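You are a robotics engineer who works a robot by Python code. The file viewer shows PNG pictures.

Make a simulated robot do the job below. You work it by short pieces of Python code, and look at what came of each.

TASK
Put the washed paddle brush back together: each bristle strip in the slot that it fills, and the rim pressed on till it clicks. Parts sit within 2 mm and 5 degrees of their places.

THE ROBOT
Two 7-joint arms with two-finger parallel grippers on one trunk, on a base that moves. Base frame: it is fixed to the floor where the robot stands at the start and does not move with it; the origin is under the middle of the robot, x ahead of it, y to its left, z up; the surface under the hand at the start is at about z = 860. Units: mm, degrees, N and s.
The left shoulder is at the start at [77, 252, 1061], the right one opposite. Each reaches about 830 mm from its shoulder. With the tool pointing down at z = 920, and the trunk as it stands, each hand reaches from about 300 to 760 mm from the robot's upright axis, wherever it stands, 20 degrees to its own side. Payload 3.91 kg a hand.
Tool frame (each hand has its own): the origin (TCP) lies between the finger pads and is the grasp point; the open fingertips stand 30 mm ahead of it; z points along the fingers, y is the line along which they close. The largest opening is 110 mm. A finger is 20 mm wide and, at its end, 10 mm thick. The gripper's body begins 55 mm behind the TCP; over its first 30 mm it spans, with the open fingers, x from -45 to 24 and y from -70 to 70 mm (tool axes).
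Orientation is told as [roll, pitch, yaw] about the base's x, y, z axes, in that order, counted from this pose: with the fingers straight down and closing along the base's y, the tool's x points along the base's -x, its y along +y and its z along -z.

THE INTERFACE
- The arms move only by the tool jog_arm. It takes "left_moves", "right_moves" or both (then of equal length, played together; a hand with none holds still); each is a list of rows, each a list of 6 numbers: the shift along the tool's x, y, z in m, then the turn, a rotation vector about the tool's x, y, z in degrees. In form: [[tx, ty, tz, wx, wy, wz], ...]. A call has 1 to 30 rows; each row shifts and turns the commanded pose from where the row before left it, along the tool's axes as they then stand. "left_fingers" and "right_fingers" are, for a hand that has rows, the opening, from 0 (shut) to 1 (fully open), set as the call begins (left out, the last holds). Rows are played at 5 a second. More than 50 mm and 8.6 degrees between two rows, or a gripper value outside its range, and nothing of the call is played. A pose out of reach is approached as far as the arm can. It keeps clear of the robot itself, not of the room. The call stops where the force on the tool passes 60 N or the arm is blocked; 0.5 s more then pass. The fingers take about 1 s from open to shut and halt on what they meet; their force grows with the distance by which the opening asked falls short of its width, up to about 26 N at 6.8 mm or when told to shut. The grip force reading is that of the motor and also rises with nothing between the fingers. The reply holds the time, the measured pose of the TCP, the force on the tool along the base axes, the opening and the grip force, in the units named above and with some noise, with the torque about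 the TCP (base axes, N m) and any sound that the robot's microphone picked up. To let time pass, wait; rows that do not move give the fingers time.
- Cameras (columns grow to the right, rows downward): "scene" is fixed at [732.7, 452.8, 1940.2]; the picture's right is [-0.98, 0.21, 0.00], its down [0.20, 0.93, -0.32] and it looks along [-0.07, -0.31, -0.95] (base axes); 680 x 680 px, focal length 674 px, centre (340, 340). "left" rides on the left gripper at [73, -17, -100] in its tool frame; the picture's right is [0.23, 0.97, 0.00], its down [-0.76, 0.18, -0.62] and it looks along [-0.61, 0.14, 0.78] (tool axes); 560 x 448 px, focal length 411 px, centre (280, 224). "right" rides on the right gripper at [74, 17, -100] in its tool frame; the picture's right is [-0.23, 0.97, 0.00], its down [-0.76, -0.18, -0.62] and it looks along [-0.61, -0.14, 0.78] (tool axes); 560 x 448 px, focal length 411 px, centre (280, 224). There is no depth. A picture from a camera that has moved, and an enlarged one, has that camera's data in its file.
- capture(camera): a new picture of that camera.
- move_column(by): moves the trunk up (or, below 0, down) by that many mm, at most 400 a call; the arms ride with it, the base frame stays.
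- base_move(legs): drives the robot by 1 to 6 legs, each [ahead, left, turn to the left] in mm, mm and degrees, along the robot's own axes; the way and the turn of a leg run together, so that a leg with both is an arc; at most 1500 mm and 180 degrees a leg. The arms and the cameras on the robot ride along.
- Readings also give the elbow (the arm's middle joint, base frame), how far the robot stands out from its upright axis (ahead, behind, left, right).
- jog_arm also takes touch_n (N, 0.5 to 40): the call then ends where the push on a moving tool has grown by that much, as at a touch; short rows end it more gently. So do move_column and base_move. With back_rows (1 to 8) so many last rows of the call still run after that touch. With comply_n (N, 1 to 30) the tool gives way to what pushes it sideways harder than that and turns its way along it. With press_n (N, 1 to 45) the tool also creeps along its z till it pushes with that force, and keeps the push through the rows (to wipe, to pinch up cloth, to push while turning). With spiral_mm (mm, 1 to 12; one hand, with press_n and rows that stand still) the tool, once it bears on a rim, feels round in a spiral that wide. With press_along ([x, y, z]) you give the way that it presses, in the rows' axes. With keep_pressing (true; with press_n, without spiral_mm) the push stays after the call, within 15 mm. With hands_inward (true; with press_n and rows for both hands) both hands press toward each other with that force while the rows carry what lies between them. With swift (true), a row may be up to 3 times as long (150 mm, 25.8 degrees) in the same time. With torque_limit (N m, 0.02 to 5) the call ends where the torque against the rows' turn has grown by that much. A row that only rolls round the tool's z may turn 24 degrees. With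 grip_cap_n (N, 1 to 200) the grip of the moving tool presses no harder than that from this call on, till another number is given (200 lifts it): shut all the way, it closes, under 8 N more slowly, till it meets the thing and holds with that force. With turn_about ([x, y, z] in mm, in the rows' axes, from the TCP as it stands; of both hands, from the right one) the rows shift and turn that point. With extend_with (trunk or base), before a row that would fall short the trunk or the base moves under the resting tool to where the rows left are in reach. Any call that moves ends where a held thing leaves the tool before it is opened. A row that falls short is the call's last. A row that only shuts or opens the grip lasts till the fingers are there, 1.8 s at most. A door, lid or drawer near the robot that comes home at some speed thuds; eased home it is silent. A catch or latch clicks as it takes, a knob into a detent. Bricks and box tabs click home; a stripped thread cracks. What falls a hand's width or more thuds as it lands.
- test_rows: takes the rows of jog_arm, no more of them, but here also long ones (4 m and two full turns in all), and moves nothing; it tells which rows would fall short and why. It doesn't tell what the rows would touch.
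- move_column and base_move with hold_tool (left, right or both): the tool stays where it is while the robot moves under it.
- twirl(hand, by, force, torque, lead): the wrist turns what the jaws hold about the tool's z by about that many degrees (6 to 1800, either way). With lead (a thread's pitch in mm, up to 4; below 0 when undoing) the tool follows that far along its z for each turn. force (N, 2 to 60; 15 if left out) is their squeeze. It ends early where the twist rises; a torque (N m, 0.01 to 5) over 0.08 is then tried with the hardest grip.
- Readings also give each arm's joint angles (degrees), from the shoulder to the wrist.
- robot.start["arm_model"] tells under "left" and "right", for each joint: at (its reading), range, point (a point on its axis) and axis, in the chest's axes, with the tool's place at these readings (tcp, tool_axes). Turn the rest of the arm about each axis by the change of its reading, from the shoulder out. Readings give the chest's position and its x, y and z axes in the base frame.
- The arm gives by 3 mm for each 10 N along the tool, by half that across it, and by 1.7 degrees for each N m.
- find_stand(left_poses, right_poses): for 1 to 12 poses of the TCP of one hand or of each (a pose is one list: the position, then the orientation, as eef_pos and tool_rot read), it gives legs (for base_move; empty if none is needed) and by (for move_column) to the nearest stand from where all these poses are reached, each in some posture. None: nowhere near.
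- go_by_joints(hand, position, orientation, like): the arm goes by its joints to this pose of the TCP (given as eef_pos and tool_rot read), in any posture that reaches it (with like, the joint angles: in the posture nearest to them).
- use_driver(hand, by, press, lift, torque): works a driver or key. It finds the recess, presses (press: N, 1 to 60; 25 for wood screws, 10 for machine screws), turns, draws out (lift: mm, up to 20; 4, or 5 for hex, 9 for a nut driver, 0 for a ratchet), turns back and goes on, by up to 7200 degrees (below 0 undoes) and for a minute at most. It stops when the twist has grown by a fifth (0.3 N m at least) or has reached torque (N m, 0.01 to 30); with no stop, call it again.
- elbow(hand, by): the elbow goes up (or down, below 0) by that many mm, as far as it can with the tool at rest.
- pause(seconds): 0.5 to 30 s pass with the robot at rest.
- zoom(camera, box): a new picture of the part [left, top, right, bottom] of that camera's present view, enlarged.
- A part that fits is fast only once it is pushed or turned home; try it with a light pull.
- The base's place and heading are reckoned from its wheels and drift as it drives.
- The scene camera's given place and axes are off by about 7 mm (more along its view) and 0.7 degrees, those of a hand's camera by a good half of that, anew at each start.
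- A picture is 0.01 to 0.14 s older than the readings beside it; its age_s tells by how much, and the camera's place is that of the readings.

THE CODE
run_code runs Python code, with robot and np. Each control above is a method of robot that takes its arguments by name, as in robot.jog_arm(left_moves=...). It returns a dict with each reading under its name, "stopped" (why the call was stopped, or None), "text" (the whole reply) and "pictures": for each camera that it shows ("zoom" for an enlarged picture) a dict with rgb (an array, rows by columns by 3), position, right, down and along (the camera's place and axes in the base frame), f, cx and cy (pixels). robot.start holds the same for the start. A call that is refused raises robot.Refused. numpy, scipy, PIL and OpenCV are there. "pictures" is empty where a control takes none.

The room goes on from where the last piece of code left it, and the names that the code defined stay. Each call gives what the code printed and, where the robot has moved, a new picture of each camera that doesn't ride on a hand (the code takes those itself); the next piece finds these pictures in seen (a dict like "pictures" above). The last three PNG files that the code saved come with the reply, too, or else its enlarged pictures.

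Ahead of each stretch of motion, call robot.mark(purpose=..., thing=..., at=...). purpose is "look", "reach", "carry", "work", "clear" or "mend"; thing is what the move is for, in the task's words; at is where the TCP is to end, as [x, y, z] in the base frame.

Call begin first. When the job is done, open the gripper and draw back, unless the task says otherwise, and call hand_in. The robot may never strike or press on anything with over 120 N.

Request:
begin()

```text
The code runs in /workdir/runs/start0.
clock: 0.0
left_eef_pos: [431.7, 289.8, 1145.8]
left_tool_rot: [-0.1, 0.0, -0.1]
left_contact_force: [0.6, -0.3, -0.3]
left_moment: [-0.02, -0.01, -0.02]
left_width: 110.0
left_gripper_force: 0.1
left_joint angles: [12.6, 136.0, 44.3, 102.0, 135.2, -94.0, 39.6]
left_elbow: [182.8, 467.7, 1290.6]
right_eef_pos: [491.1, -90.5, 1099.9]
right_tool_rot: [0.1, -0.1, 0.0]
right_contact_force: [0.3, 0.1, -1.0]
right_moment: [-0.01, 0.01, -0.02]
right_width: 110.0
right_gripper_force: 0.1
right_joint angles: [137.2, 21.1, -69.8, 88.9, -75.2, 115.2, -106.5]
right_elbow: [382.4, -345.4, 1153.8]
trunk travel left (down, up): [-323.0, 191.0]
robot x, y, heading: [-1.5, -1.8, 0.0]
stands out: [536.0, 312.0, 549.0, 420.0]
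chest position: [60.5, -0.0, 1071.7]
chest axes: [[0.8448, 0.0, -0.5351], [0.0, 1.0, 0.0], [0.5351, 0.0, 0.8448]]
at 0 s; pictures: scene
```

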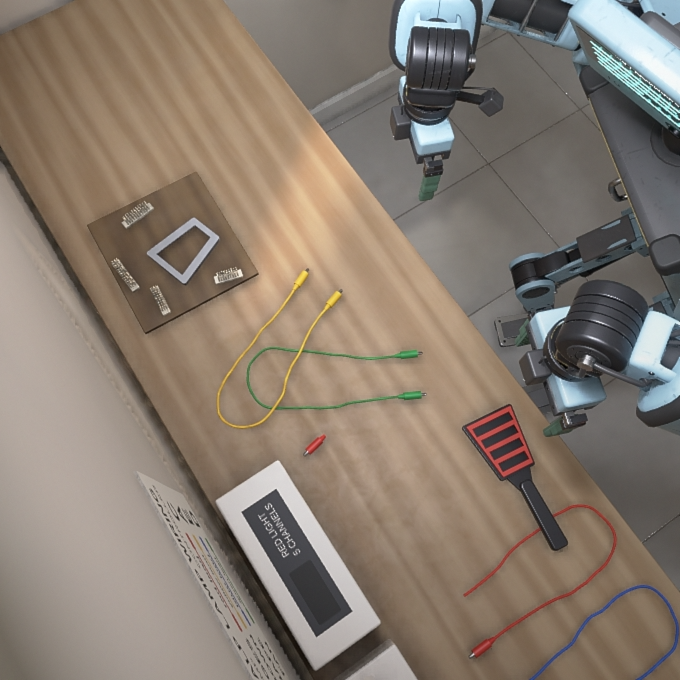

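```python
from PIL import Image
print(robot.start.keys())
print(robot.start['arm_model'])
P=robot.start['pictures']['scene']
print({k:v for k,v in P.items() if k!='rgb'})
z1=robot.zoom(camera='scene',box=[80,160,270,350])['pictures']['zoom']
z2=robot.zoom(camera='scene',box=[435,395,595,555])['pictures']['zoom']
print({k:v for k,v in z1.items() if k!='rgb'}, z1['rgb'].shape)
```

```text
dict_keys(['stopped', 'text', 'clock', 'left_eef_pos', 'left_tool_rot', 'left_contact_force', 'left_moment', 'left_width', 'left_gripper_force', 'left_joint angles', 'left_elbow', 'right_eef_pos', 'right_tool_rot', 'right_contact_force', 'right_moment', 'right_width', 'right_gripper_force', 'right_joint angles', 'right_elbow', 'trunk travel left (down, up)', 'robot x, y, heading', 'stands out', 'chest position', 'chest axes', 'pictures', 'arm_model'])
{'left': {'at': [12.61, 135.99, 44.34, 102.01, 135.15, -94.02, 39.58], 'range': [[-66.0, 170.0], [-23.0, 147.0], [-147.0, 147.0], [2.0, 144.0], [-164.0, 164.0], [-115.0, 115.0], [-172.0, 172.0]], 'point': [[20.0, 182.0, 0.0], [20.0, 252.0, 0.0], [4.3, 321.4, 70.1], [-14.5, 468.1, 252.5], [44.7, 422.8, 323.2], [172.5, 289.9, 421.5], [201.9, 289.9, 375.0]], 'axis': [[0.0, -1.0, 0.0], [0.9759, 0.0, 0.2183], [0.157, -0.6947, -0.7019], [0.7906, 0.5144, -0.3323], [-0.6116, 0.6363, -0.4702], [-0.539, -0.7701, -0.341], [-0.5348, 0.0001, 0.845]], 'slides': [False, False, False, False, False, False, False], 'tcp': [274.1, 289.9, 260.9], 'tool_axes': [[-0.845, 0.001, -0.5348], [0.0009, 1.0, 0.0004], [0.5348, -0.0001, -0.845]]}, 'right': {'at': [137.23, 21.15, -69.8, 88.86, -75.25, 115.16, -106.48], 'range': [[-66.0, 170.0], [-23.0, 147.0], [-147.0, 147.0], [2.0, 144.0], [-164.0, 164.0], [-115.0, 115.0], [-172.0, 172.0]], 'point': [[20.0, -182.0, 0.0],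 [20.0, -252.0, 0.0], [83.2, -288.0, 68.4], [230.1, -345.8, 242.3], [248.0, -271.8, 311.4], [245.7, -90.5, 415.1], [275.2, -90.5, 368.7]], 'axis': [[0.0, -1.0, 0.0], [0.7341, 0.0, -0.679], [0.6333, -0.3608, 0.6847], [-0.7735, -0.322, 0.5458], [-0.011, 0.868, 0.4965], [-0.8097, 0.2836, -0.5137], [0.5357, 0.0, -0.8444]], 'slides': [False, False, False, False, False, False, False], 'tcp': [347.5, -90.5, 254.7], 'tool_axes': [[-0.8444, -0.0001, -0.5357], [0.0, 1.0, -0.0001], [0.5357, 0.0, -0.8444]]}}
{'position': array([ 732.7,  452.8, 1940.2]), 'right': array([-0.9769,  0.2137,  0.    ]), 'down': array([ 0.2024,  0.9251, -0.3213]), 'along': array([-0.0687, -0.3139, -0.947 ]), 'f': 673.7, 'cx': 340.0, 'cy': 340.0, 'age_s': 0.043}
{'position': array([ 732.7,  452.8, 1940.2]), 'right': array([-0.9769,  0.2137,  0.    ]), 'down': array([ 0.2024,  0.9251, -0.3213]), 'along': array([-0.0687, -0.3139, -0.947 ]), 'f': 2411.3, 'cx': 930.5, 'cy': 644.2, 'age_s': 0.043} (680, 680, 3)
at 0 s; pictures: 002_zoom.png, 003_zoom.png
```

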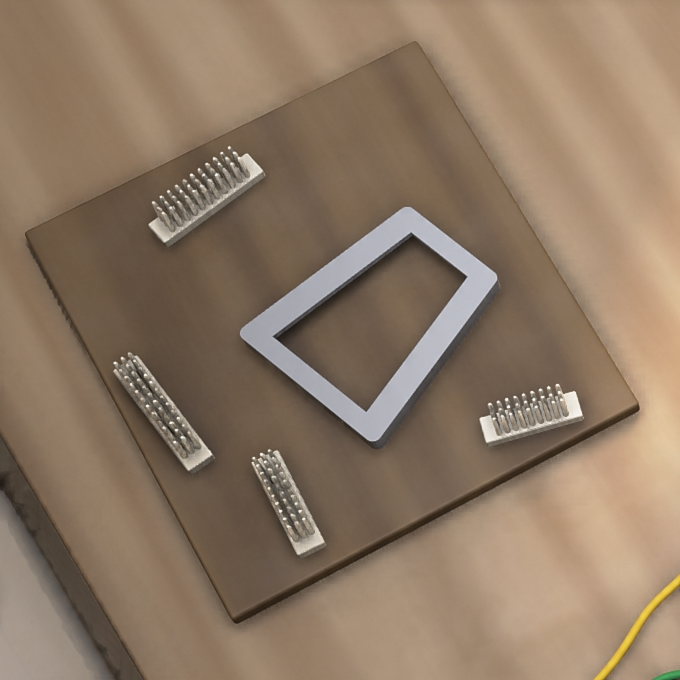

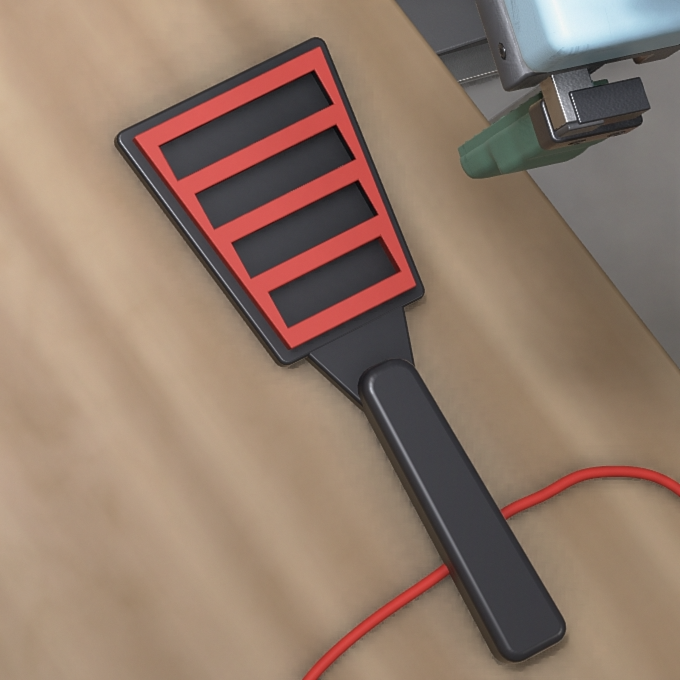

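```python
import cv2
from scipy.spatial.transform import Rotation as Rot
np.set_printoptions(precision=1,suppress=True)
def ray(P,u,v):
    d=np.array(P['along'])+np.array(P['right'])*(u-P['cx'])/P['f']+np.array(P['down'])*(v-P['cy'])/P['f']
    return d
def bp(P,u,v,z):
    d=ray(P,u,v); p=np.array(P['position']); return p+d*(z-p[2])/d[2]
def proj(P,X):
    d=np.array(X,float)-np.array(P['position']); a=d@np.array(P['along'])
    return np.stack([P['cx']+P['f']*(d@np.array(P['right']))/a,P['cy']+P['f']*(d@np.array(P['down']))/a],-1)
for n,uv in dict(board1=(27,234),b2=(417,41),b3=(639,407),b4=(236,622),sA=(208,200),sB=(165,415),sC=(290,505),sD=(532,418),rim=(370,325)).items(): print(n,bp(z1,*uv,870))
for n,uv in dict(s1=(246,125),s2=(276,177),s3=(305,230),s4=(335,283),hend=(535,650)).items(): print(n,bp(z2,*uv,875))
for uv in [(225,0),(312,115),(500,350),(680,590),(0,150),(160,430),(300,640)]: print(uv,bp(P,*uv,860))
zs=[]
for b in [[110,185,170,245],[95,245,185,335],[200,245,260,305]]:
    zs.append(robot.zoom(camera='scene',box=b)['pictures']['zoom'])
```

```text
board1 [1048.  -208.4  870. ]
b2 [ 842.2 -276.8  870. ]
b3 [767.2 -50.8 870. ]
b4 [971.7  17.5 870. ]
sA [ 957.8 -208.2  870. ]
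sB [992.2 -95.7 870. ]
sC [939.1 -36.  870. ]
sD [818.8 -56.1 870. ]
rim [ 888.4 -122.3  870. ]
s1 [446.7 291.5 875. ]
s2 [441.4 312.9 875. ]
s3 [436.6 334.3 875. ]
s4 [431.4 355.5 875. ]
hend [400.2 495.3 875. ]
(225, 0) [ 727.1 -672.   860. ]
(312, 115) [ 609.6 -359.9  860. ]
(500, 350) [394.8 169.7 860. ]
(680, 590) [239.7 591.8 860. ]
(0, 150) [1195.9 -408.3  860. ]
(160, 430) [972.1 182.8 860. ]
(300, 640) [811.4 537.4 860. ]
at 0 s; pictures: 004_zoom.png, 005_zoom.png, 006_zoom.png
```

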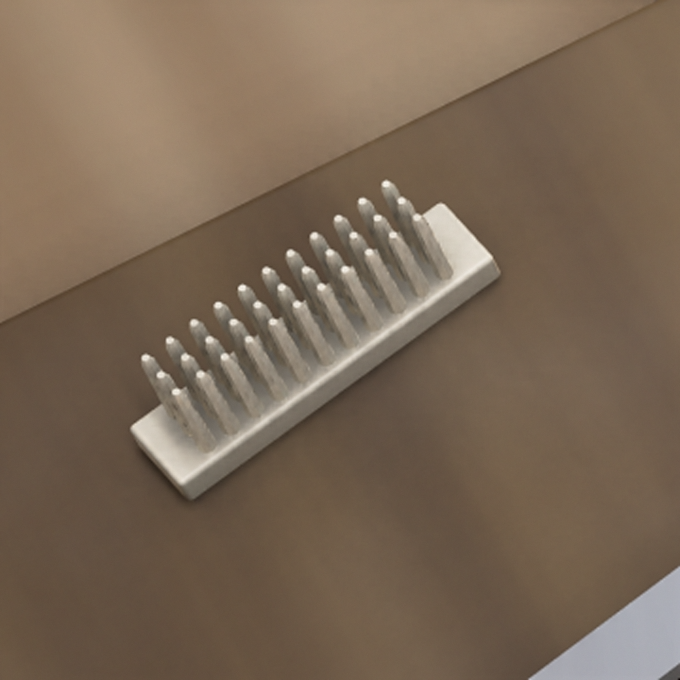

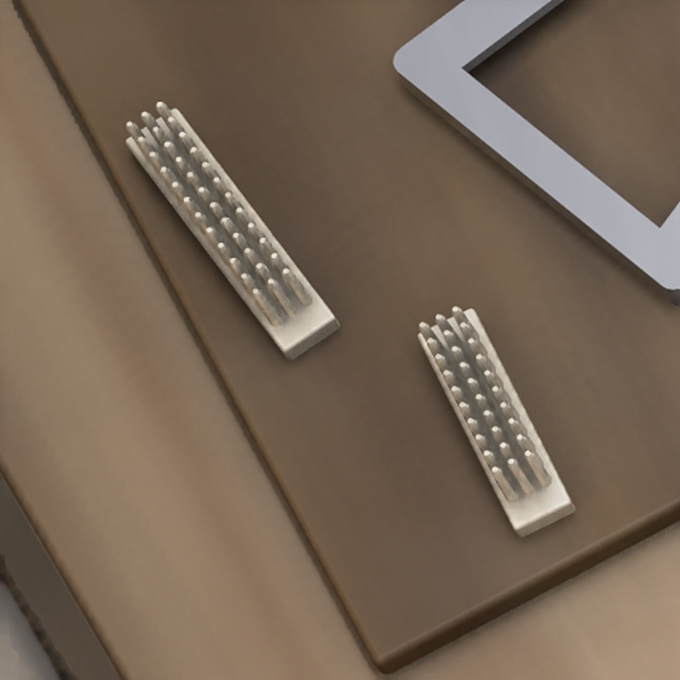

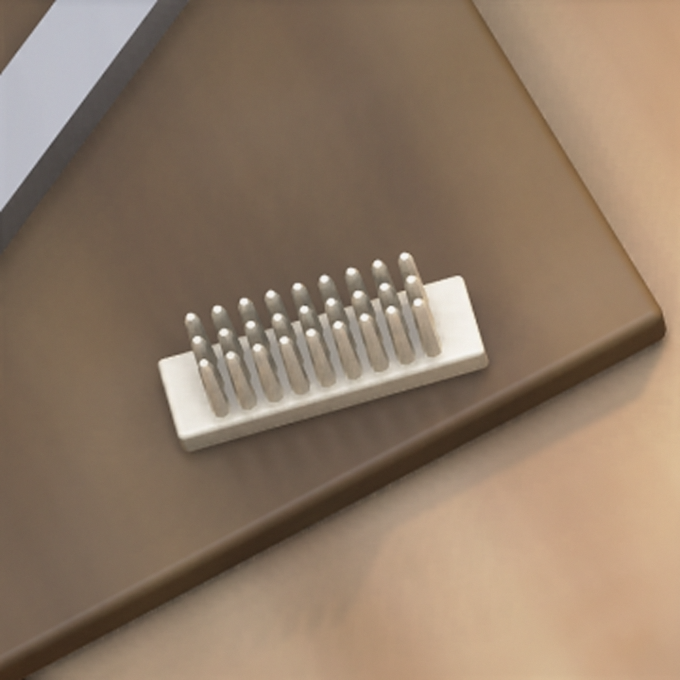

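```python
def save(P,name): Image.fromarray(np.asarray(P['rgb']).astype(np.uint8)).save(name)
L0=robot.capture(camera='left')['pictures']['left']; R0=robot.capture(camera='right')['pictures']['right']
save(L0,'L0.png'); save(R0,'R0.png')
print({k:v for k,v in L0.items() if k!='rgb'})
```

```text
{'position': array([ 358.6,  272.8, 1245.2]), 'right': array([-0.2,  1. , -0. ]), 'down': array([0.8, 0.2, 0.6]), 'along': array([ 0.6,  0.1, -0.8]), 'f': 411.3, 'cx': 280.0, 'cy': 224.0, 'age_s': 0.028}
at 0 s; pictures: L0.png, R0.png
```

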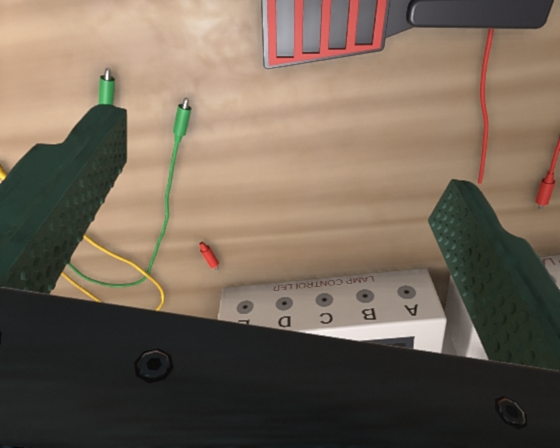

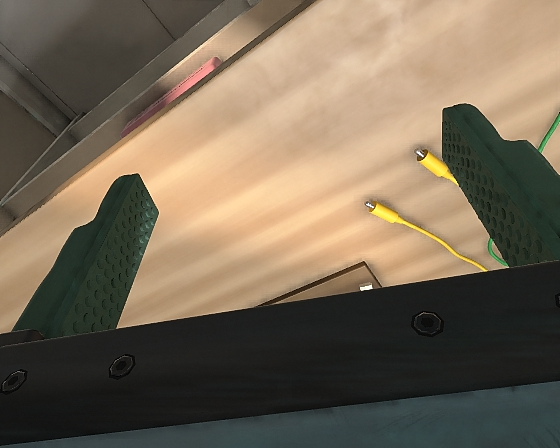

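```python
np.set_printoptions(precision=2,suppress=True)
zb=robot.zoom(camera='scene',box=[330,0,680,350])['pictures']['zoom']
def ang(a,b): d=b-a; return np.degrees(np.arctan2(d[1],d[0]))
def quad(P,pts,z):
    X=np.array([bp(P,*p,z) for p in pts]); 
    print(X.mean(0),[round(float(np.linalg.norm(X[(i+1)%4]-X[i])),1) for i in range(4)],[round(float(ang(X[i],X[(i+1)%4])),1) for i in range(4)]); return X
quad(zs[0],[(130,430),(442,202),(494,258),(184,486)],875)
quad(zs[1],[(124,141),(174,107),(335,317),(286,349)],875)
quad(zs[1],[(417,333),(473,308),(571,502),(517,528)],875)
quad(zs[2],[(158,360),(462,275),(485,352),(180,438)],875)
quad(z1,[(238,332),(408,203),(502,278),(376,445)],880)
quad(z1,[(273,337),(413,233),(467,277),(366,412)],880)
quad(z2,[(134,138),(320,45),(416,284),(290,347)],877)
quad(z2,[(112,135),(322,34),(426,295),(283,365)],870)
for q in [[(159,147),(314,69),(334,104),(178,181)],[(195,194),(336,124),(356,159),(214,229)],[(231,243),(359,180),(379,214),(250,278)],[(269,291),(382,235),(402,270),(288,327)]]: quad(z2,q,877)
for hand in ['right','left']:
  for yb in [-77,103]:
    poses=[[958,-208,915,0,0,-66],[992,-96,915,0,0,23],[939,-36,915,0,0,13],[819,-56,915,0,0,-87],[447,291,915,0,0,yb],[431,355,915,0,0,yb]]
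    r=robot.find_stand(**{hand+'_poses':poses}); print(hand,yb,r)
```

```text
[ 957.43 -206.48  875.  ] [60.6, 13.6, 60.3, 13.6] [-150.5, 120.0, 29.6, -58.4]
[992.08 -94.93 875.  ] [13.6, 67.3, 13.0, 66.9] [-153.2, 116.4, 24.9, -63.1]
[939.01 -35.61 875.  ] [13.6, 53.9, 13.2, 54.3] [-165.5, 106.6, 16.0, -72.9]
[818.76 -54.55 875.  ] [47.7, 13.5, 47.8, 13.5] [-175.1, 95.4, 5.0, -84.7]
[ 880.64 -121.96  880.  ] [104.9, 64.0, 104.5, 93.0] [-150.1, 127.4, 45.8, -52.2]
[ 881.31 -121.7   880.  ] [85.4, 37.0, 84.5, 62.4] [-150.9, 127.0, 46.3, -51.9]
[439.69 323.21 877.  ] [81.0, 94.5, 53.5, 93.7] [-166.2, 95.0, 13.1, -68.2]
[439.72 323.25 870.  ] [91.4, 103.8, 60.8, 103.6] [-167.0, 94.8, 12.6, -68.2]
[447.08 291.88 877.  ] [67.5, 14.9, 67.4, 14.3] [-166.1, 103.3, 13.4, -76.2]
[442.05 312.86 877.  ] [60.9, 14.7, 61.0, 14.5] [-166.6, 103.3, 13.2, -77.0]
[436.99 334.   877.  ] [54.8, 14.2, 55.1, 14.3] [-166.9, 104.2, 13.1, -77.1]
[431.61 354.88 877.  ] [48.2, 14.4, 48.5, 14.5] [-166.9, 103.4, 13.2, -77.9]
right -77 {'stopped': None, 'text': 'legs: [[225.0, -225.0, 0.0], [0.0, 0.0, 90.0]]\nby: 0.0', 'legs': [[225.0, -225.0, 0.0], [0.0, 0.0, 90.0]], 'by': 0.0, 'pictures': {}}
right 103 {'stopped': None, 'text': 'legs: [[225.0, -225.0, 0.0], [0.0, 0.0, 90.0]]\nby: 0.0', 'legs': [[225.0, -225.0, 0.0], [0.0, 0.0, 90.0]], 'by': 0.0, 'pictures': {}}
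left -77 {'stopped': None, 'text': 'legs: [[300.0, -375.0, 0.0], [0.0, 0.0, -15.0]]\nby: 0.0', 'legs': [[300.0, -375.0, 0.0], [0.0, 0.0, -15.0]], 'by': 0.0, 'pictures': {}}
left 103 {'stopped': None, 'text': 'legs: [[300.0, -375.0, 0.0], [0.0, 0.0, -15.0]]\nby: 0.0', 'legs': [[300.0, -375.0, 0.0], [0.0, 0.0, -15.0]], 'by': 0.0, 'pictures': {}}
at 0 s; pictures: scene, 009_zoom.png
```

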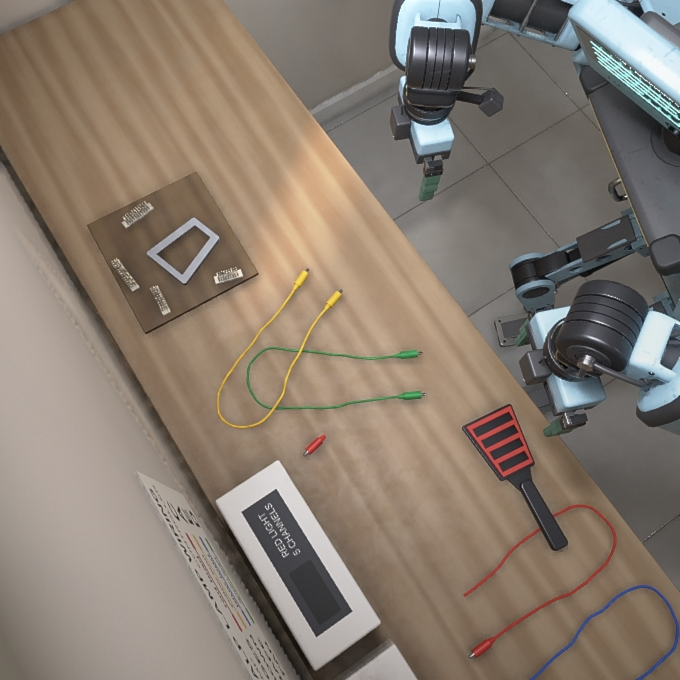

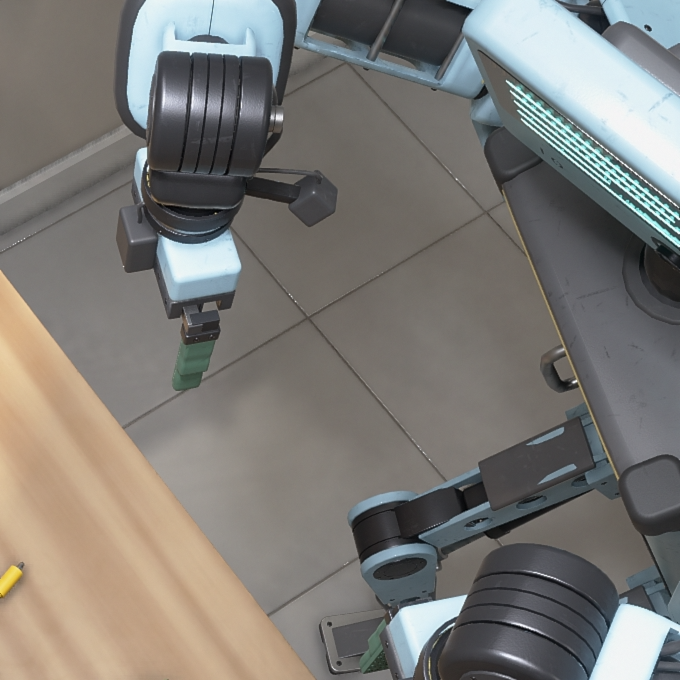

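```python
from scipy.optimize import least_squares
AM=robot.start['arm_model']['right']
R0m=np.diag([-1.,1,-1])
def Rtool(rpy): return Rot.from_euler('xyz',rpy,degrees=True).as_matrix()@R0m
def fk(q):
    R=np.eye(3); t=np.zeros(3); el=None
    for i in range(7):
        ax=np.array(AM['axis'][i]); ax=ax/np.linalg.norm(ax); p=np.array(AM['point'][i])
        if i==3: el=R@p+t
        Ri=Rot.from_rotvec(ax*np.radians(q[i]-AM['at'][i])).as_matrix()
        t=R@(p-Ri@p)+t; R=R@Ri
    return R@np.array(AM['tcp'])+t, R@np.array(AM['tool_axes']).T, el
Cp=np.array(robot.start['chest position']); CR=np.array(robot.start['chest axes']).T
p,R,e=fk(AM['at']); print(CR@p+Cp, CR@R, CR@e+Cp)
lo,hi=np.array(AM['range']).T
def ik(pos,yaw,stand,q0):
    Rb=Rot.from_euler('z',stand[2],degrees=True).as_matrix(); tb=np.array([stand[0],stand[1],0])
    pc=CR.T@(Rb.T@(np.array(pos)-tb)-Cp); Rc=CR.T@Rb.T@Rtool([0,0,yaw])
    def f(q):
        p,R,e=fk(q)
        return np.r_[p-pc,300*Rot.from_matrix(R@Rc.T).as_rotvec(),0.003*(q-q0),0.5*((q-(lo+hi)/2)/((hi-lo)/2))**4]
    s=least_squares(f,np.clip(q0,lo+.1,hi-.1),bounds=(lo,hi))
    return s.x,np.linalg.norm(s.fun[:6]),Rb@(CR@fk(s.x)[2]+Cp)+tb
print(np.array(AM['tool_axes']))
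fz=robot.zoom(camera='right',box=[60,150,220,310])['pictures']['zoom']
fz2=robot.zoom(camera='right',box=[0,0,320,250])['pictures']['zoom']
```

```text
[ 490.36  -90.5  1100.92] [[-1. -0.  0.]
 [-0.  1.  0.]
 [-0. -0. -1.]] [ 384.54 -345.8  1153.27]
[[-0.84 -0.   -0.54]
 [ 0.    1.   -0.  ]
 [ 0.54  0.   -0.84]]
at 0 s; pictures: 015_zoom.png, 016_zoom.png
```

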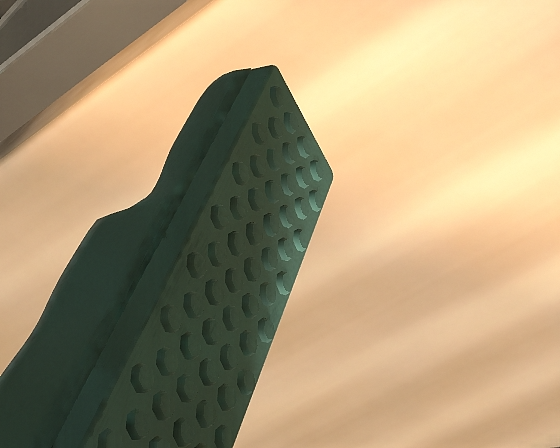

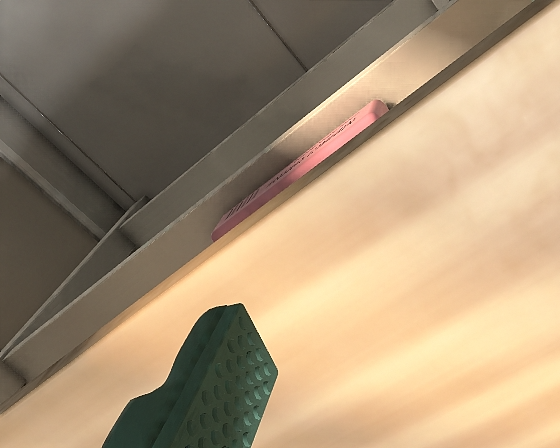

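```python
e1=bp(P,225,0,860); e2=bp(P,680,590,860); tv=(e2-e1)/np.linalg.norm(e2-e1); tu=np.array([tv[1],-tv[0],0]); print(tu,e1@tu)
for uv,z in [((148,197),0),((148,197),80),((0,415),860),((560,10),860),((0,355),500),((460,0),500),((140,212),80),((400,0),80)]:
    X=bp(fz2,*uv,z); print(uv,X,X@tu,X@tv)
targets={'A':([958,-207,905],119.5),'Ah':([958,-207,990],119.5),'B':([992,-95,905],26.6),'Bh':([992,-95,990],26.6),'C':([939,-36,905],16.8),'D':([819,-55,905],95),'s1':([447,292,905],103.3),'s4':([432,355,905],103.3),'s4h':([432,355,990],103.3),'rim':([881,-122,900],127.6),'rimP':([440,323,900],13.3),'rim2':([881,-122,900],-52.4),'rimP2':([440,323,900],193.3),'mid':([660,110,990],60)}
for stand in [(187,-199,75),(193,-131,60),(165,-140,65),(170,-160,70)]:
    print(stand, np.array([stand[0],stand[1],0])@tu)
    for k,(pos,yaw) in targets.items():
        q,err,el=ik(pos,yaw,stand,np.array(AM['at'])); print('  ',k,np.round(q),round(err,1),np.round(el))
```

```text
[0.93 0.36 0.  ] 436.5996714666044
(148, 197) [ 783.67 -774.45    0.  ] 452.5514579093843 -1004.5474302733951
(148, 197) [ 759.13 -727.73   80.  ] 446.4610828705497 -952.1201863015161
(0, 415) [ 627.64 -434.66  860.  ] 429.22612147938844 -631.3712667488244
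(560, 10) [483.98 -58.71 860.  ] 430.44642062712916 -228.90807735620376
(0, 355) [ 769.77 -756.7   500.  ] 445.97131879197536 -982.9807965846446
(460, 0) [ 529.08 -126.33  500.  ] 448.19536833165427 -308.2266197708608
(140, 212) [ 779.81 -754.13   80.  ] 456.26063696280175 -984.1942642763265
(400, 0) [ 578.3  -239.15   80.  ] 453.5273389351782 -431.1993070902832
(187, -199, 75) 102.87848817386104
   A [  -1.  141.  -77.   86. -149.  -54. -143.] 0.0 [ 711. -116. 1257.]
   Ah [ 121.  111.  -67.  129.  -85.  115. -172.] 295.2 [ 737. -360. 1075.]
   B [ 102.  101.  -69.   73.  -87.   92. -159.] 0.0 [ 764. -303. 1083.]
   Bh [  68.  105.  -32.   69.  -80.   98. -161.] 0.0 [ 760. -293. 1133.]
   C [ 103.   99.  -68.   85.  -87.   93. -135.] 0.0 [ 768. -292. 1079.]
   D [ 111.  106.  -75.  125.  -90.   94. -172.] 74.1 [ 751. -334. 1082.]
   s1 [ 129.   29.  -94.   93.  -84.   89. -144.] 0.0 [ 660.   69. 1096.]
   s4 [ 128.   19.  -94.   75.  -84.   90. -153.] 0.0 [ 610.  103. 1093.]
   s4h [ 137.   17.  -93.   70.  -77.   96. -155.] 0.0 [ 600.   99. 1141.]
   rim [   8.  147.  -64.  102. -164.  -41. -133.] 20.1 [ 678. -126. 1297.]
   rimP [130.  24. -96.  85. -83.  88. -58.] 0.0 [ 637.   85. 1098.]
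   rim2 [102. 118. -74. 105. -82.  85. -64.] 0.0 [ 718. -383. 1114.]
   rimP2 [ 165.    6. -147.  121. -109.   28. -172.] 170.1 [ 539.   57. 1269.]
   mid [ 138.   74.  -85.  117.  -77.  105. -120.] 0.0 [ 782. -160. 1094.]
(193, -131, 60) 132.94253659278158
   A [  -3.  147.  -59.   86. -160.  -51. -135.] 0.0 [ 709. -146. 1267.]
   Ah [ 117.   96.  -64.  129.  -85.  115. -172.] 295.3 [ 737. -361. 1075.]
   B [ 120.   85.  -82.   73.  -92.   96. -159.] 0.0 [ 765. -302. 1063.]
   Bh [ 136.   81.  -84.   68.  -95.  109. -160.] 0.0 [ 769. -286. 1083.]
   C [ 121.   83.  -83.   85.  -91.   96. -135.] 0.0 [ 768. -291. 1063.]
   D [  46.   93.  -10.  125.  -90.   94. -172.] 74.2 [ 750. -334. 1082.]
   s1 [ 130.   14.  -93.   93.  -83.   88. -144.] 0.0 [ 659.   68. 1101.]
   s4 [ 129.    4.  -93.   74.  -83.   89. -153.] 0.0 [ 609.  102. 1096.]
   s4h [ 137.    3.  -90.   70.  -76.   95. -155.] 0.0 [ 598.   97. 1145.]
   rim [   3.  147.  -49.   99. -164.  -40. -136.] 54.8 [ 697. -162. 1284.]
   rimP [130.   9. -95.  85. -82.  87. -58.] 0.0 [ 636.   85. 1103.]
   rim2 [101. 102. -68. 105. -86.  90. -63.] 0.0 [ 720. -385. 1086.]
   rimP2 [ 170.  -11. -147.  118. -111.   12. -172.] 154.5 [ 497.   55. 1283.]
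   mid [ 140.   60.  -89.  117.  -75.  100. -121.] 0.0 [ 778. -168. 1118.]
(165, -140, 65) 103.57949745540478
   A [  -7.  142.  -66.   78. -152.  -56. -141.] 0.0 [ 701. -122. 1243.]
   Ah [ 118.  101.  -66.  128.  -87.  115. -172.] 315.9 [ 712. -349. 1076.]
   B [ 118.   88.  -78.   65.  -93.   96. -165.] 0.0 [ 745. -277. 1063.]
   Bh [ 135.   84.  -80.   60. -100.  110. -167.] 0.0 [ 750. -258. 1080.]
   C [ 117.   87.  -79.   79.  -91.   96. -140.] 0.0 [ 746. -274. 1063.]
   D [  64.  104.  -35.  124.  -90.   84. -172.] 92.2 [ 718. -325. 1126.]
   s1 [ 129.   24.  -93.   97.  -84.   89. -145.] 0.0 [ 655.   64. 1099.]
   s4 [ 129.   13.  -93.   79.  -84.   89. -153.] 0.0 [ 608.  102. 1096.]
   s4h [ 137.   12.  -91.   75.  -77.   96. -155.] 0.0 [ 599.   98. 1144.]
   rim [   2.  147.  -55.   96. -164.  -44. -135.] 28.0 [ 671. -128. 1283.]
   rimP [130.  19. -95.  89. -83.  87. -59.] 0.0 [ 633.   83. 1101.]
   rim2 [100. 107. -69. 100. -84.  88. -69.] 0.0 [ 696. -369. 1098.]
   rimP2 [ 170.   -3. -147.  123. -110.   20. -172.] 160.1 [ 496.   58. 1289.]
   mid [ 139.   69.  -88.  116.  -77.  103. -125.] 0.0 [ 757. -173. 1104.]
(170, -160, 70) 101.04882108229474
   A [  -5.  140.  -73.   81. -149.  -56. -143.] 0.0 [ 705. -113. 1245.]
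   Ah [ 119.  107.  -67.  128.  -86.  115. -172.] 312.4 [ 717. -349. 1076.]
   B [ 107.   95.  -70.   68.  -91.   95. -163.] 0.0 [ 749. -283. 1070.]
   Bh [ 120.   90.  -64.   63. -101.  111. -166.] 0.0 [ 755. -262. 1073.]
   C [ 109.   94.  -71.   81.  -90.   95. -139.] 0.0 [ 750. -279. 1068.]
   D [  85.  106.  -55.  125.  -90.   86. -172.] 88.9 [ 725. -326. 1116.]
   s1 [ 129.   28.  -94.   98.  -84.   89. -144.] 0.0 [ 660.   69. 1097.]
   s4 [ 129.   18.  -94.   80.  -84.   89. -152.] 0.0 [ 614.  106. 1095.]
   s4h [ 137.   17.  -92.   76.  -77.   96. -154.] 0.0 [ 604.  102. 1143.]
   rim [   6.  147.  -60.   99. -164.  -43. -135.] 18.6 [ 670. -118. 1291.]
   rimP [130.  23. -96.  89. -83.  88. -58.] 0.0 [ 639.   87. 1100.]
   rim2 [100. 113. -72. 102. -82.  86. -68.] 0.0 [ 699. -370. 1109.]
   rimP2 [ 168.    2. -147.  123. -110.   25. -172.] 163.1 [ 517.   64. 1281.]
   mid [ 138.   73.  -86.  118.  -77.  105. -124.] 0.0 [ 766. -168. 1096.]
at 0 s; pictures: none, as the robot has not moved
```

```python
scene0=dict(z1=z1,z2=z2,zs=zs)
zbr=robot.zoom(camera='scene',box=[452,397,544,489])['pictures']['zoom']
zrim=robot.zoom(camera='scene',box=[138,205,230,297])['pictures']['zoom']
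robot.mark(purpose='reach',thing='longest bristle strip',at=[467,262,1100])
r=robot.base_move(legs=[[79,-229,65]])
print(r['text'])
c1=robot.capture(camera='right'); V1=c1['pictures']['right']; save(V1,'V1.png'); print(c1['text'])
print({k:v for k,v in V1.items() if k!='rgb'})
```

```text
clock: 3.4
left_eef_pos: [94.3, 375.2, 1145.9]
left_tool_rot: [0.0, -0.1, 65.7]
left_contact_force: [0.1, -0.5, 0.4]
left_moment: [-0.03, 0.01, 0.04]
left_width: 110.0
left_gripper_force: 0.0
left_joint angles: [12.6, 136.0, 44.3, 102.0, 135.2, -94.0, 39.6]
left_elbow: [-172.5, 224.7, 1293.7]
right_eef_pos: [463.8, 272.2, 1100.4]
right_tool_rot: [0.0, -0.1, 65.7]
right_contact_force: [0.3, -0.4, -0.5]
right_moment: [0.01, -0.01, -0.02]
right_width: 110.0
right_gripper_force: 0.0
right_joint angles: [137.2, 21.1, -69.8, 88.9, -75.2, 115.2, -106.5]
right_elbow: [654.5, 72.9, 1153.9]
trunk travel left (down, up): [-323.0, 191.0]
robot x, y, heading: [178.6, -135.3, 65.7]
stands out: [536.0, 312.0, 550.0, 420.0]
chest position: [203.8, -82.6, 1071.5]
chest axes: [[0.3472, 0.7703, -0.5349], [-0.9117, 0.4109, -0.0001], [0.2197, 0.4877, 0.8449]]
taken
{'position': array([ 418.4,  213.2, 1199.9]), 'right': array([-0.79,  0.61, -0.  ]), 'down': array([0.47, 0.62, 0.62]), 'along': array([ 0.38,  0.5 , -0.78]), 'f': 411.3, 'cx': 280.0, 'cy': 224.0, 'age_s': 0.03}
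at 3 s; pictures: scene, V1.png
```

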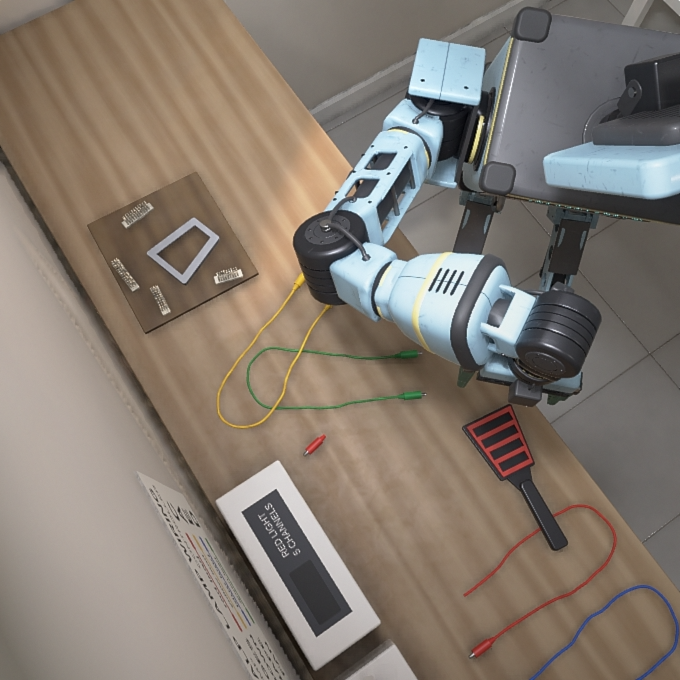

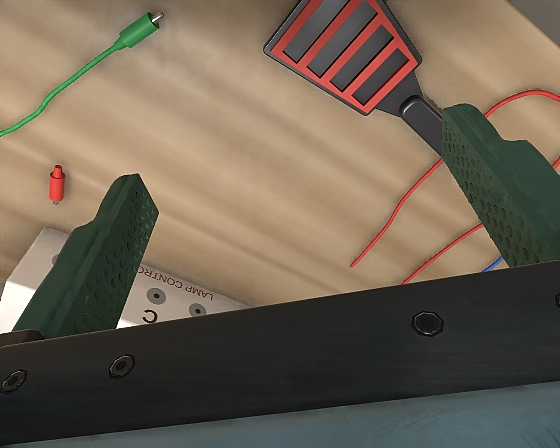

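```python
np.set_printoptions(precision=3,suppress=True)
def Z(box,cam='right'):
    return robot.zoom(camera=cam,box=[int(round(b)) for b in box])['pictures']['zoom']
V1b=Z([255,0,435,144]); V1b['st']=r
F1=Z([100,160,194,235]); F2=Z([410,90,504,165])
for p in (V1,V1b,F1,F2): print({k:v for k,v in p.items() if k not in('rgb','st')})
```

```text
{'position': array([ 418.4,  213.2, 1199.9]), 'right': array([-0.795,  0.607, -0.002]), 'down': array([0.473, 0.622, 0.624]), 'along': array([ 0.38 ,  0.495, -0.781]), 'f': 411.3, 'cx': 280.0, 'cy': 224.0, 'age_s': 0.03}
{'position': array([ 418.4,  213.2, 1199.9]), 'right': array([-0.795,  0.607, -0.002]), 'down': array([0.473, 0.622, 0.624]), 'along': array([ 0.38 ,  0.495, -0.781]), 'f': 1279.5, 'cx': 77.8, 'cy': 696.9, 'age_s': 0.03}
{'position': array([ 418.4,  213.2, 1199.9]), 'right': array([-0.795,  0.607, -0.002]), 'down': array([0.473, 0.622, 0.624]), 'along': array([ 0.38 ,  0.495, -0.781]), 'f': 2450.2, 'cx': 1072.3, 'cy': 381.9, 'age_s': 0.03}
{'position': array([ 418.4,  213.2, 1199.9]), 'right': array([-0.795,  0.607, -0.002]), 'down': array([0.473, 0.622, 0.624]), 'along': array([ 0.38 ,  0.495, -0.781]), 'f': 2450.2, 'cx': -774.5, 'cy': 798.9, 'age_s': 0.03}
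at 3 s; pictures: 022_zoom.png, 023_zoom.png, 024_zoom.png
```

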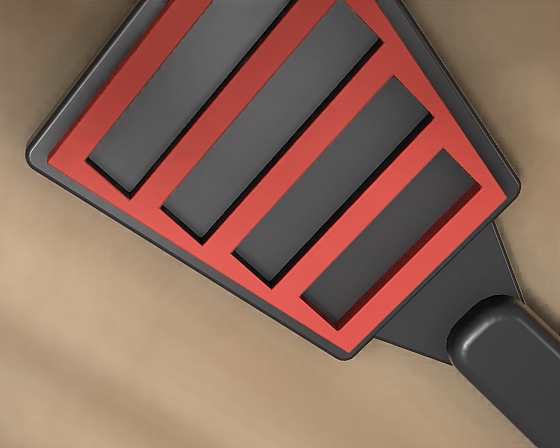

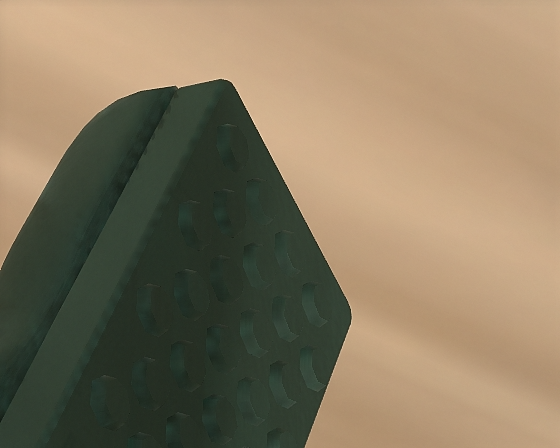

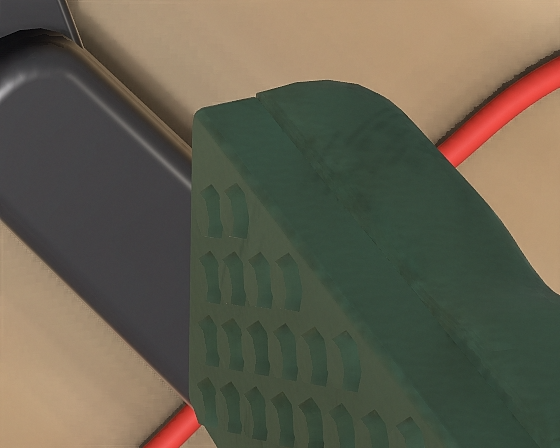

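```python
def pose(r): return np.array(r['right_eef_pos'],float), Rtool(r['right_tool_rot'])
def camM(P):
    M=np.array([P['right'],P['down'],P['along']]).T
    U,_,Vt=np.linalg.svd(M); return np.array(P['position'],float),U@Vt
for rr,PP in ((robot.start,R0),(r,V1)):
    p,R=pose(rr); c,M=camM(PP); print(R.T@(c-p)); print(R.T@M)
p,R=pose(r); c,M=camM(V1)
def toolray(P,u,v):
    return R.T@(c-p), R.T@ray(P,u,v)
for PP,uv,y in ((F1,(229,77),-55),(F1,(355,314),-55),(F2,(193,110),55),(F2,(189,405),55)):
    o,d=toolray(PP,*uv); print(o+d*(y-o[1])/d[1], o+d*(30-o[2])/d[2])
def tri(obs):
    A=np.zeros((3,3)); b=np.zeros(3)
    for PP,uv in obs:
        d=ray(PP,*uv); d/=np.linalg.norm(d); N=np.eye(3)-np.outer(d,d); A+=N; b+=N@np.array(PP['position'])
    X=np.linalg.solve(A,b)
    return X,[round(float(np.linalg.norm(np.cross(X-np.array(PP['position']),ray(PP,*uv)/np.linalg.norm(ray(PP,*uv))))),2) for PP,uv in obs]
print(tri([(z2,(134,138)),(V1b,(49,163))]),tri([(z2,(290,347)),(V1b,(349,351))]))
for z in (865,870,875,880):
    quad(V1b,[(231,254),(393,75),(434,117),(273,289)],z)
```

```text
[  75.525   17.275 -100.502]
[[-0.228 -0.763 -0.605]
 [ 0.974 -0.177 -0.143]
 [ 0.002 -0.622  0.783]]
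[ 72.282  17.098 -99.626]
[[-0.226 -0.763 -0.606]
 [ 0.974 -0.175 -0.142]
 [ 0.002 -0.623  0.783]]
[  3.706 -55.     36.307] [  6.888 -51.655  30.   ]
[-16.234 -55.     36.705] [-11.88  -51.454  30.   ]
[ 9.793 55.    24.93 ] [ 7.25  56.543 30.   ]
[-8.372 55.    24.884] [-11.686  56.557  30.   ]
(array([484.744, 285.332, 857.802]), [0.98, 0.98]) (array([449.456, 374.316, 861.513]), [1.73, 1.73])
[429.736 332.476 865.   ] [56.2, 15.0, 55.9, 15.1] [-167.0, 103.1, 13.2, -75.5]
[429.567 330.695 870.   ] [55.4, 14.7, 55.0, 14.9] [-167.0, 103.1, 13.2, -75.5]
[429.398 328.915 875.   ] [54.5, 14.5, 54.2, 14.7] [-167.0, 103.1, 13.2, -75.5]
[429.228 327.134 880.   ] [53.7, 14.3, 53.4, 14.5] [-167.0, 103.1, 13.2, -75.5]
at 3 s; pictures: none, as the robot has not moved
```

```python
import time
print(c1.keys())
for i in range(14):
    rr=robot.pause(seconds=0.5); cc=robot.capture(camera='right')['pictures']['right']
    p,R=pose(rr); c,M=camM(cc)
    print(rr['clock'],rr['right_eef_pos'],rr['right_tool_rot'],rr['robot x, y, heading'],rr['chest position'],c,R.T@(c-p),rr['right_contact_force'])
```

```text
dict_keys(['stopped', 'text', 'taken', 'pictures'])
3.9 [464.0, 272.3, 1100.3] [0.0, 0.0, 65.7] [178.7, -135.4, 65.7] [204.0, -82.6, 1071.5] [ 418.6  213.3 1199.8] [ 72.456  17.098 -99.5  ] [0.9, -1.1, 0.3]
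4.4 [464.1, 272.3, 1100.3] [0.0, 0.0, 65.7] [178.8, -135.4, 65.8] [204.0, -82.6, 1071.5] [ 418.7  213.3 1199.8] [ 72.456  17.098 -99.5  ] [-0.1, 0.6, -0.1]
4.9 [464.1, 272.3, 1100.3] [0.0, 0.0, 65.7] [178.8, -135.4, 65.8] [204.0, -82.6, 1071.5] [ 418.7  213.3 1199.8] [ 72.456  17.098 -99.5  ] [-0.3, -0.3, 0.4]
5.4 [464.1, 272.3, 1100.3] [0.0, 0.0, 65.7] [178.8, -135.4, 65.8] [204.0, -82.6, 1071.5] [ 418.7  213.3 1199.8] [ 72.456  17.098 -99.5  ] [-0.2, -0.7, 0.4]
5.9 [464.1, 272.3, 1100.3] [0.0, 0.0, 65.7] [178.8, -135.4, 65.8] [204.0, -82.6, 1071.5] [ 418.7  213.3 1199.8] [ 72.456  17.098 -99.5  ] [-0.5, 0.1, 0.3]
6.4 [464.1, 272.3, 1100.3] [0.0, 0.0, 65.7] [178.8, -135.4, 65.8] [204.0, -82.6, 1071.5] [ 418.7  213.3 1199.8] [ 72.456  17.098 -99.5  ] [-0.1, 0.3, 0.4]
6.9 [464.1, 272.3, 1100.3] [0.0, 0.0, 65.7] [178.8, -135.4, 65.8] [204.0, -82.6, 1071.5] [ 418.7  213.3 1199.8] [ 72.456  17.098 -99.5  ] [-0.1, 0.1, 0.3]
7.4 [464.1, 272.3, 1100.3] [0.0, 0.0, 65.7] [178.8, -135.4, 65.8] [204.0, -82.6, 1071.5] [ 418.7  213.3 1199.8] [ 72.456  17.098 -99.5  ] [0.1, 0.6, 0.1]
8.0 [464.1, 272.4, 1100.3] [0.0, 0.0, 65.7] [178.8, -135.4, 65.8] [204.0, -82.6, 1071.5] [ 418.7  213.3 1199.8] [ 72.547  17.057 -99.5  ] [0.4, 1.2, -0.3]
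8.5 [464.1, 272.4, 1100.3] [0.0, 0.0, 65.7] [178.8, -135.4, 65.8] [204.0, -82.6, 1071.5] [ 418.7  213.3 1199.8] [ 72.547  17.057 -99.5  ] [0.0, 1.0, 0.1]
9.0 [464.1, 272.3, 1100.3] [0.0, 0.0, 65.7] [178.8, -135.4, 65.8] [204.0, -82.6, 1071.5] [ 418.7  213.3 1199.8] [ 72.456  17.098 -99.5  ] [0.7, 0.2, 0.3]
9.5 [464.1, 272.3, 1100.3] [0.0, 0.0, 65.7] [178.8, -135.4, 65.8] [204.0, -82.6, 1071.5] [ 418.7  213.3 1199.8] [ 72.456  17.098 -99.5  ] [-0.6, -0.3, 0.5]
10.0 [464.1, 272.3, 1100.3] [0.0, 0.0, 65.7] [178.8, -135.4, 65.8] [204.0, -82.6, 1071.5] [ 418.7  213.3 1199.8] [ 72.456  17.098 -99.5  ] [0.2, 1.1, 0.7]
10.5 [464.1, 272.3, 1100.3] [0.0, 0.0, 65.7] [178.8, -135.4, 65.8] [204.0, -82.6, 1071.5] [ 418.7  213.3 1199.8] [ 72.456  17.098 -99.5  ] [-0.4, -0.4, -0.1]
at 10 s; pictures: scene
```

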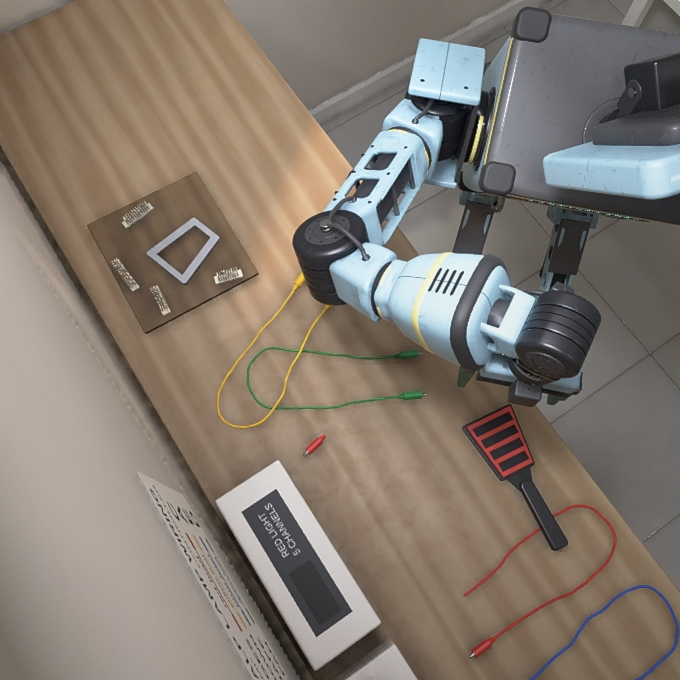

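```python
cur=rr
def path_rows(r0,wps,rpy,step=42,astep=7.8,nmin=2,rot_span=(0,1),blend=25,ease=True):
    p0,Ra=pose(r0); Rb=Rtool(rpy)
    pts=[p0]+[np.array(w,float) for w in wps]
    dense=[pts[0]]
    for i in range(1,len(pts)-1):
        a,b,c=pts[i-1],pts[i],pts[i+1]
        la,lc=np.linalg.norm(a-b),np.linalg.norm(c-b)
        s=b+(a-b)/la*min(blend,la*.5); e=b+(c-b)/lc*min(blend,lc*.5)
        for t in np.linspace(0,1,12): dense.append((1-t)**2*s+2*t*(1-t)*b+t*t*e)
    dense.append(pts[-1]); dense=np.array(dense)
    S=np.r_[0,np.cumsum(np.linalg.norm(np.diff(dense,axis=0),axis=1))]; L=max(S[-1],1e-6)
    rv=Rot.from_matrix(Ra.T@Rb).as_rotvec(); A=np.degrees(np.linalg.norm(rv))
    u=np.linspace(0,1,1001); w=np.clip((u-rot_span[0])/(rot_span[1]-rot_span[0]),0,1)
    cost=np.maximum(np.diff(u)*L/step,np.diff(w)*A/astep)
    if ease:
        d=np.minimum(u[:-1]+.0005,1-u[:-1]-.0005)*L
        cost=np.maximum(cost,np.diff(u)*L/np.minimum(step,np.sqrt(2*16*d+16)))
    T=np.r_[0,np.cumsum(cost)]; n=max(nmin,int(np.ceil(T[-1])))
    us=np.interp(np.linspace(0,T[-1],n+1),T,u)
    rows=[]; pp,Rp=p0,Ra
    for uu in us[1:]:
        pn=np.array([np.interp(uu*S[-1],S,dense[:,k]) for k in range(3)]); Rn=Ra@Rot.from_rotvec(rv*np.interp(uu,u,w)).as_matrix()
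        rows.append([float(x) for x in np.r_[Rp.T@(pn-pp)/1000,Rot.from_matrix(Rp.T@Rn).as_rotvec(degrees=True)]]); pp,Rp=pn,Rn
    return rows
def show(r):
    print('t',r['clock'],'stop',r['stopped'],'pos',r['right_eef_pos'],'rot',r['right_tool_rot'],'F',r['right_contact_force'],'M',r['right_moment'],'w',r['right_width'],'g',r['right_gripper_force'],'q',r['right_joint angles'],'el',r['right_elbow'],'chest',r['chest position'],'base',r['robot x, y, heading'])
    ex={k:v for k,v in r.items() if k not in robot.start and k!='pictures'}
    if ex: print(ex)
def jog(rows,**kw):
    global cur
    cur=robot.jog_arm(right_moves=rows,**kw); show(cur); return cur
views={}
def look(name,boxes=()):
    V=robot.capture(camera='right')['pictures']['right']; V['st']=cur; views[name]=V; save(V,name+'.png')
    p,R=pose(cur); c,M=camM(V); print('cam in tool',R.T@(c-p))
    for i,b in enumerate(boxes):
        W=Z(b); W['st']=cur; views[name+'_%d'%i]=W; save(W,name+'_%d.png'%i)
    return V
rows=path_rows(cur,[[900,-45,1010],[985,-103,962]],[0,0,26.6],blend=60)
print(len(rows),robot.test_rows(right_moves=rows)['text'])
robot.mark(purpose='reach',thing='longest bristle strip',at=[985,-103,962])
jog(rows,right_fingers=80/110)
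print(cur['pictures'].keys())
look('B1')
```

```text
18 every row is in reach
t 14.6 stop None pos [985.4, -102.7, 961.1] rot [0.1, 0.1, 26.8] F [0.5, 0.0, 0.3] M [0.01, 0.0, -0.01] w 80.1 g 0.2 q [131.4, 91.4, -81.5, 71.0, -95.9, 106.5, -162.2] el [755.3, -287.3, 1070.8] chest [204.0, -82.5, 1071.3] base [178.8, -135.4, 65.8]
{"right joints allow a turn about the tool's z of": [330.0, -10.0]}
dict_keys([])
cam in tool [ 73.043  17.825 -99.642]
at 15 s; pictures: scene, B1.png
```

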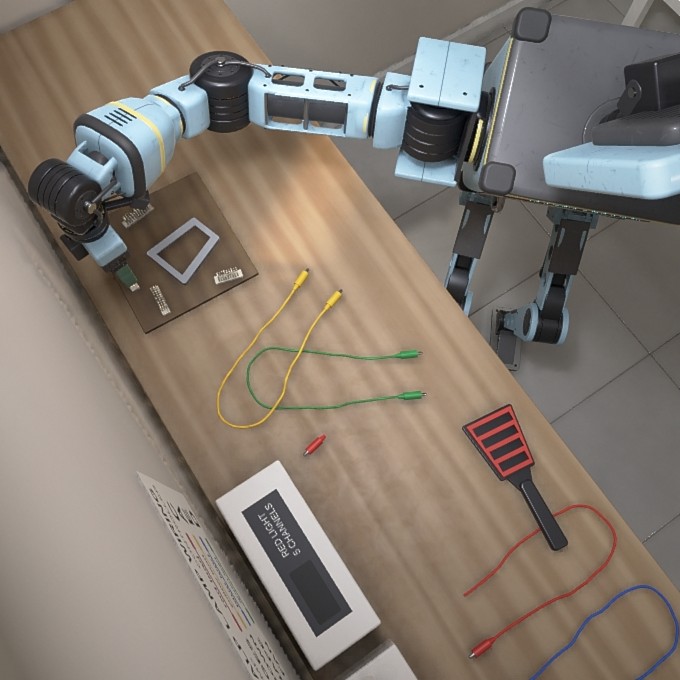

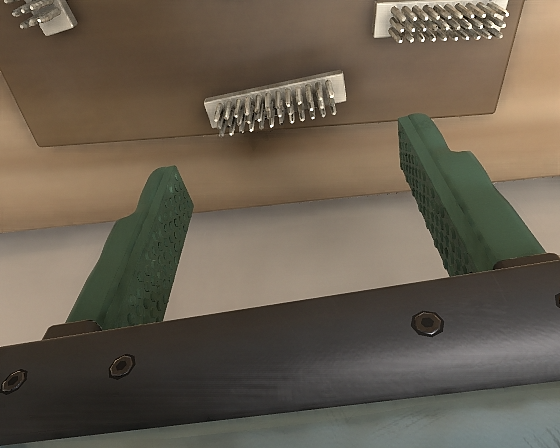

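```python
look('B1',[[195,45,355,173],[135,150,229,225],[365,100,459,175]])
```

```text
cam in tool [ 73.043  17.825 -99.642]
at 15 s; pictures: B1_0.png, B1_1.png, B1_2.png
```

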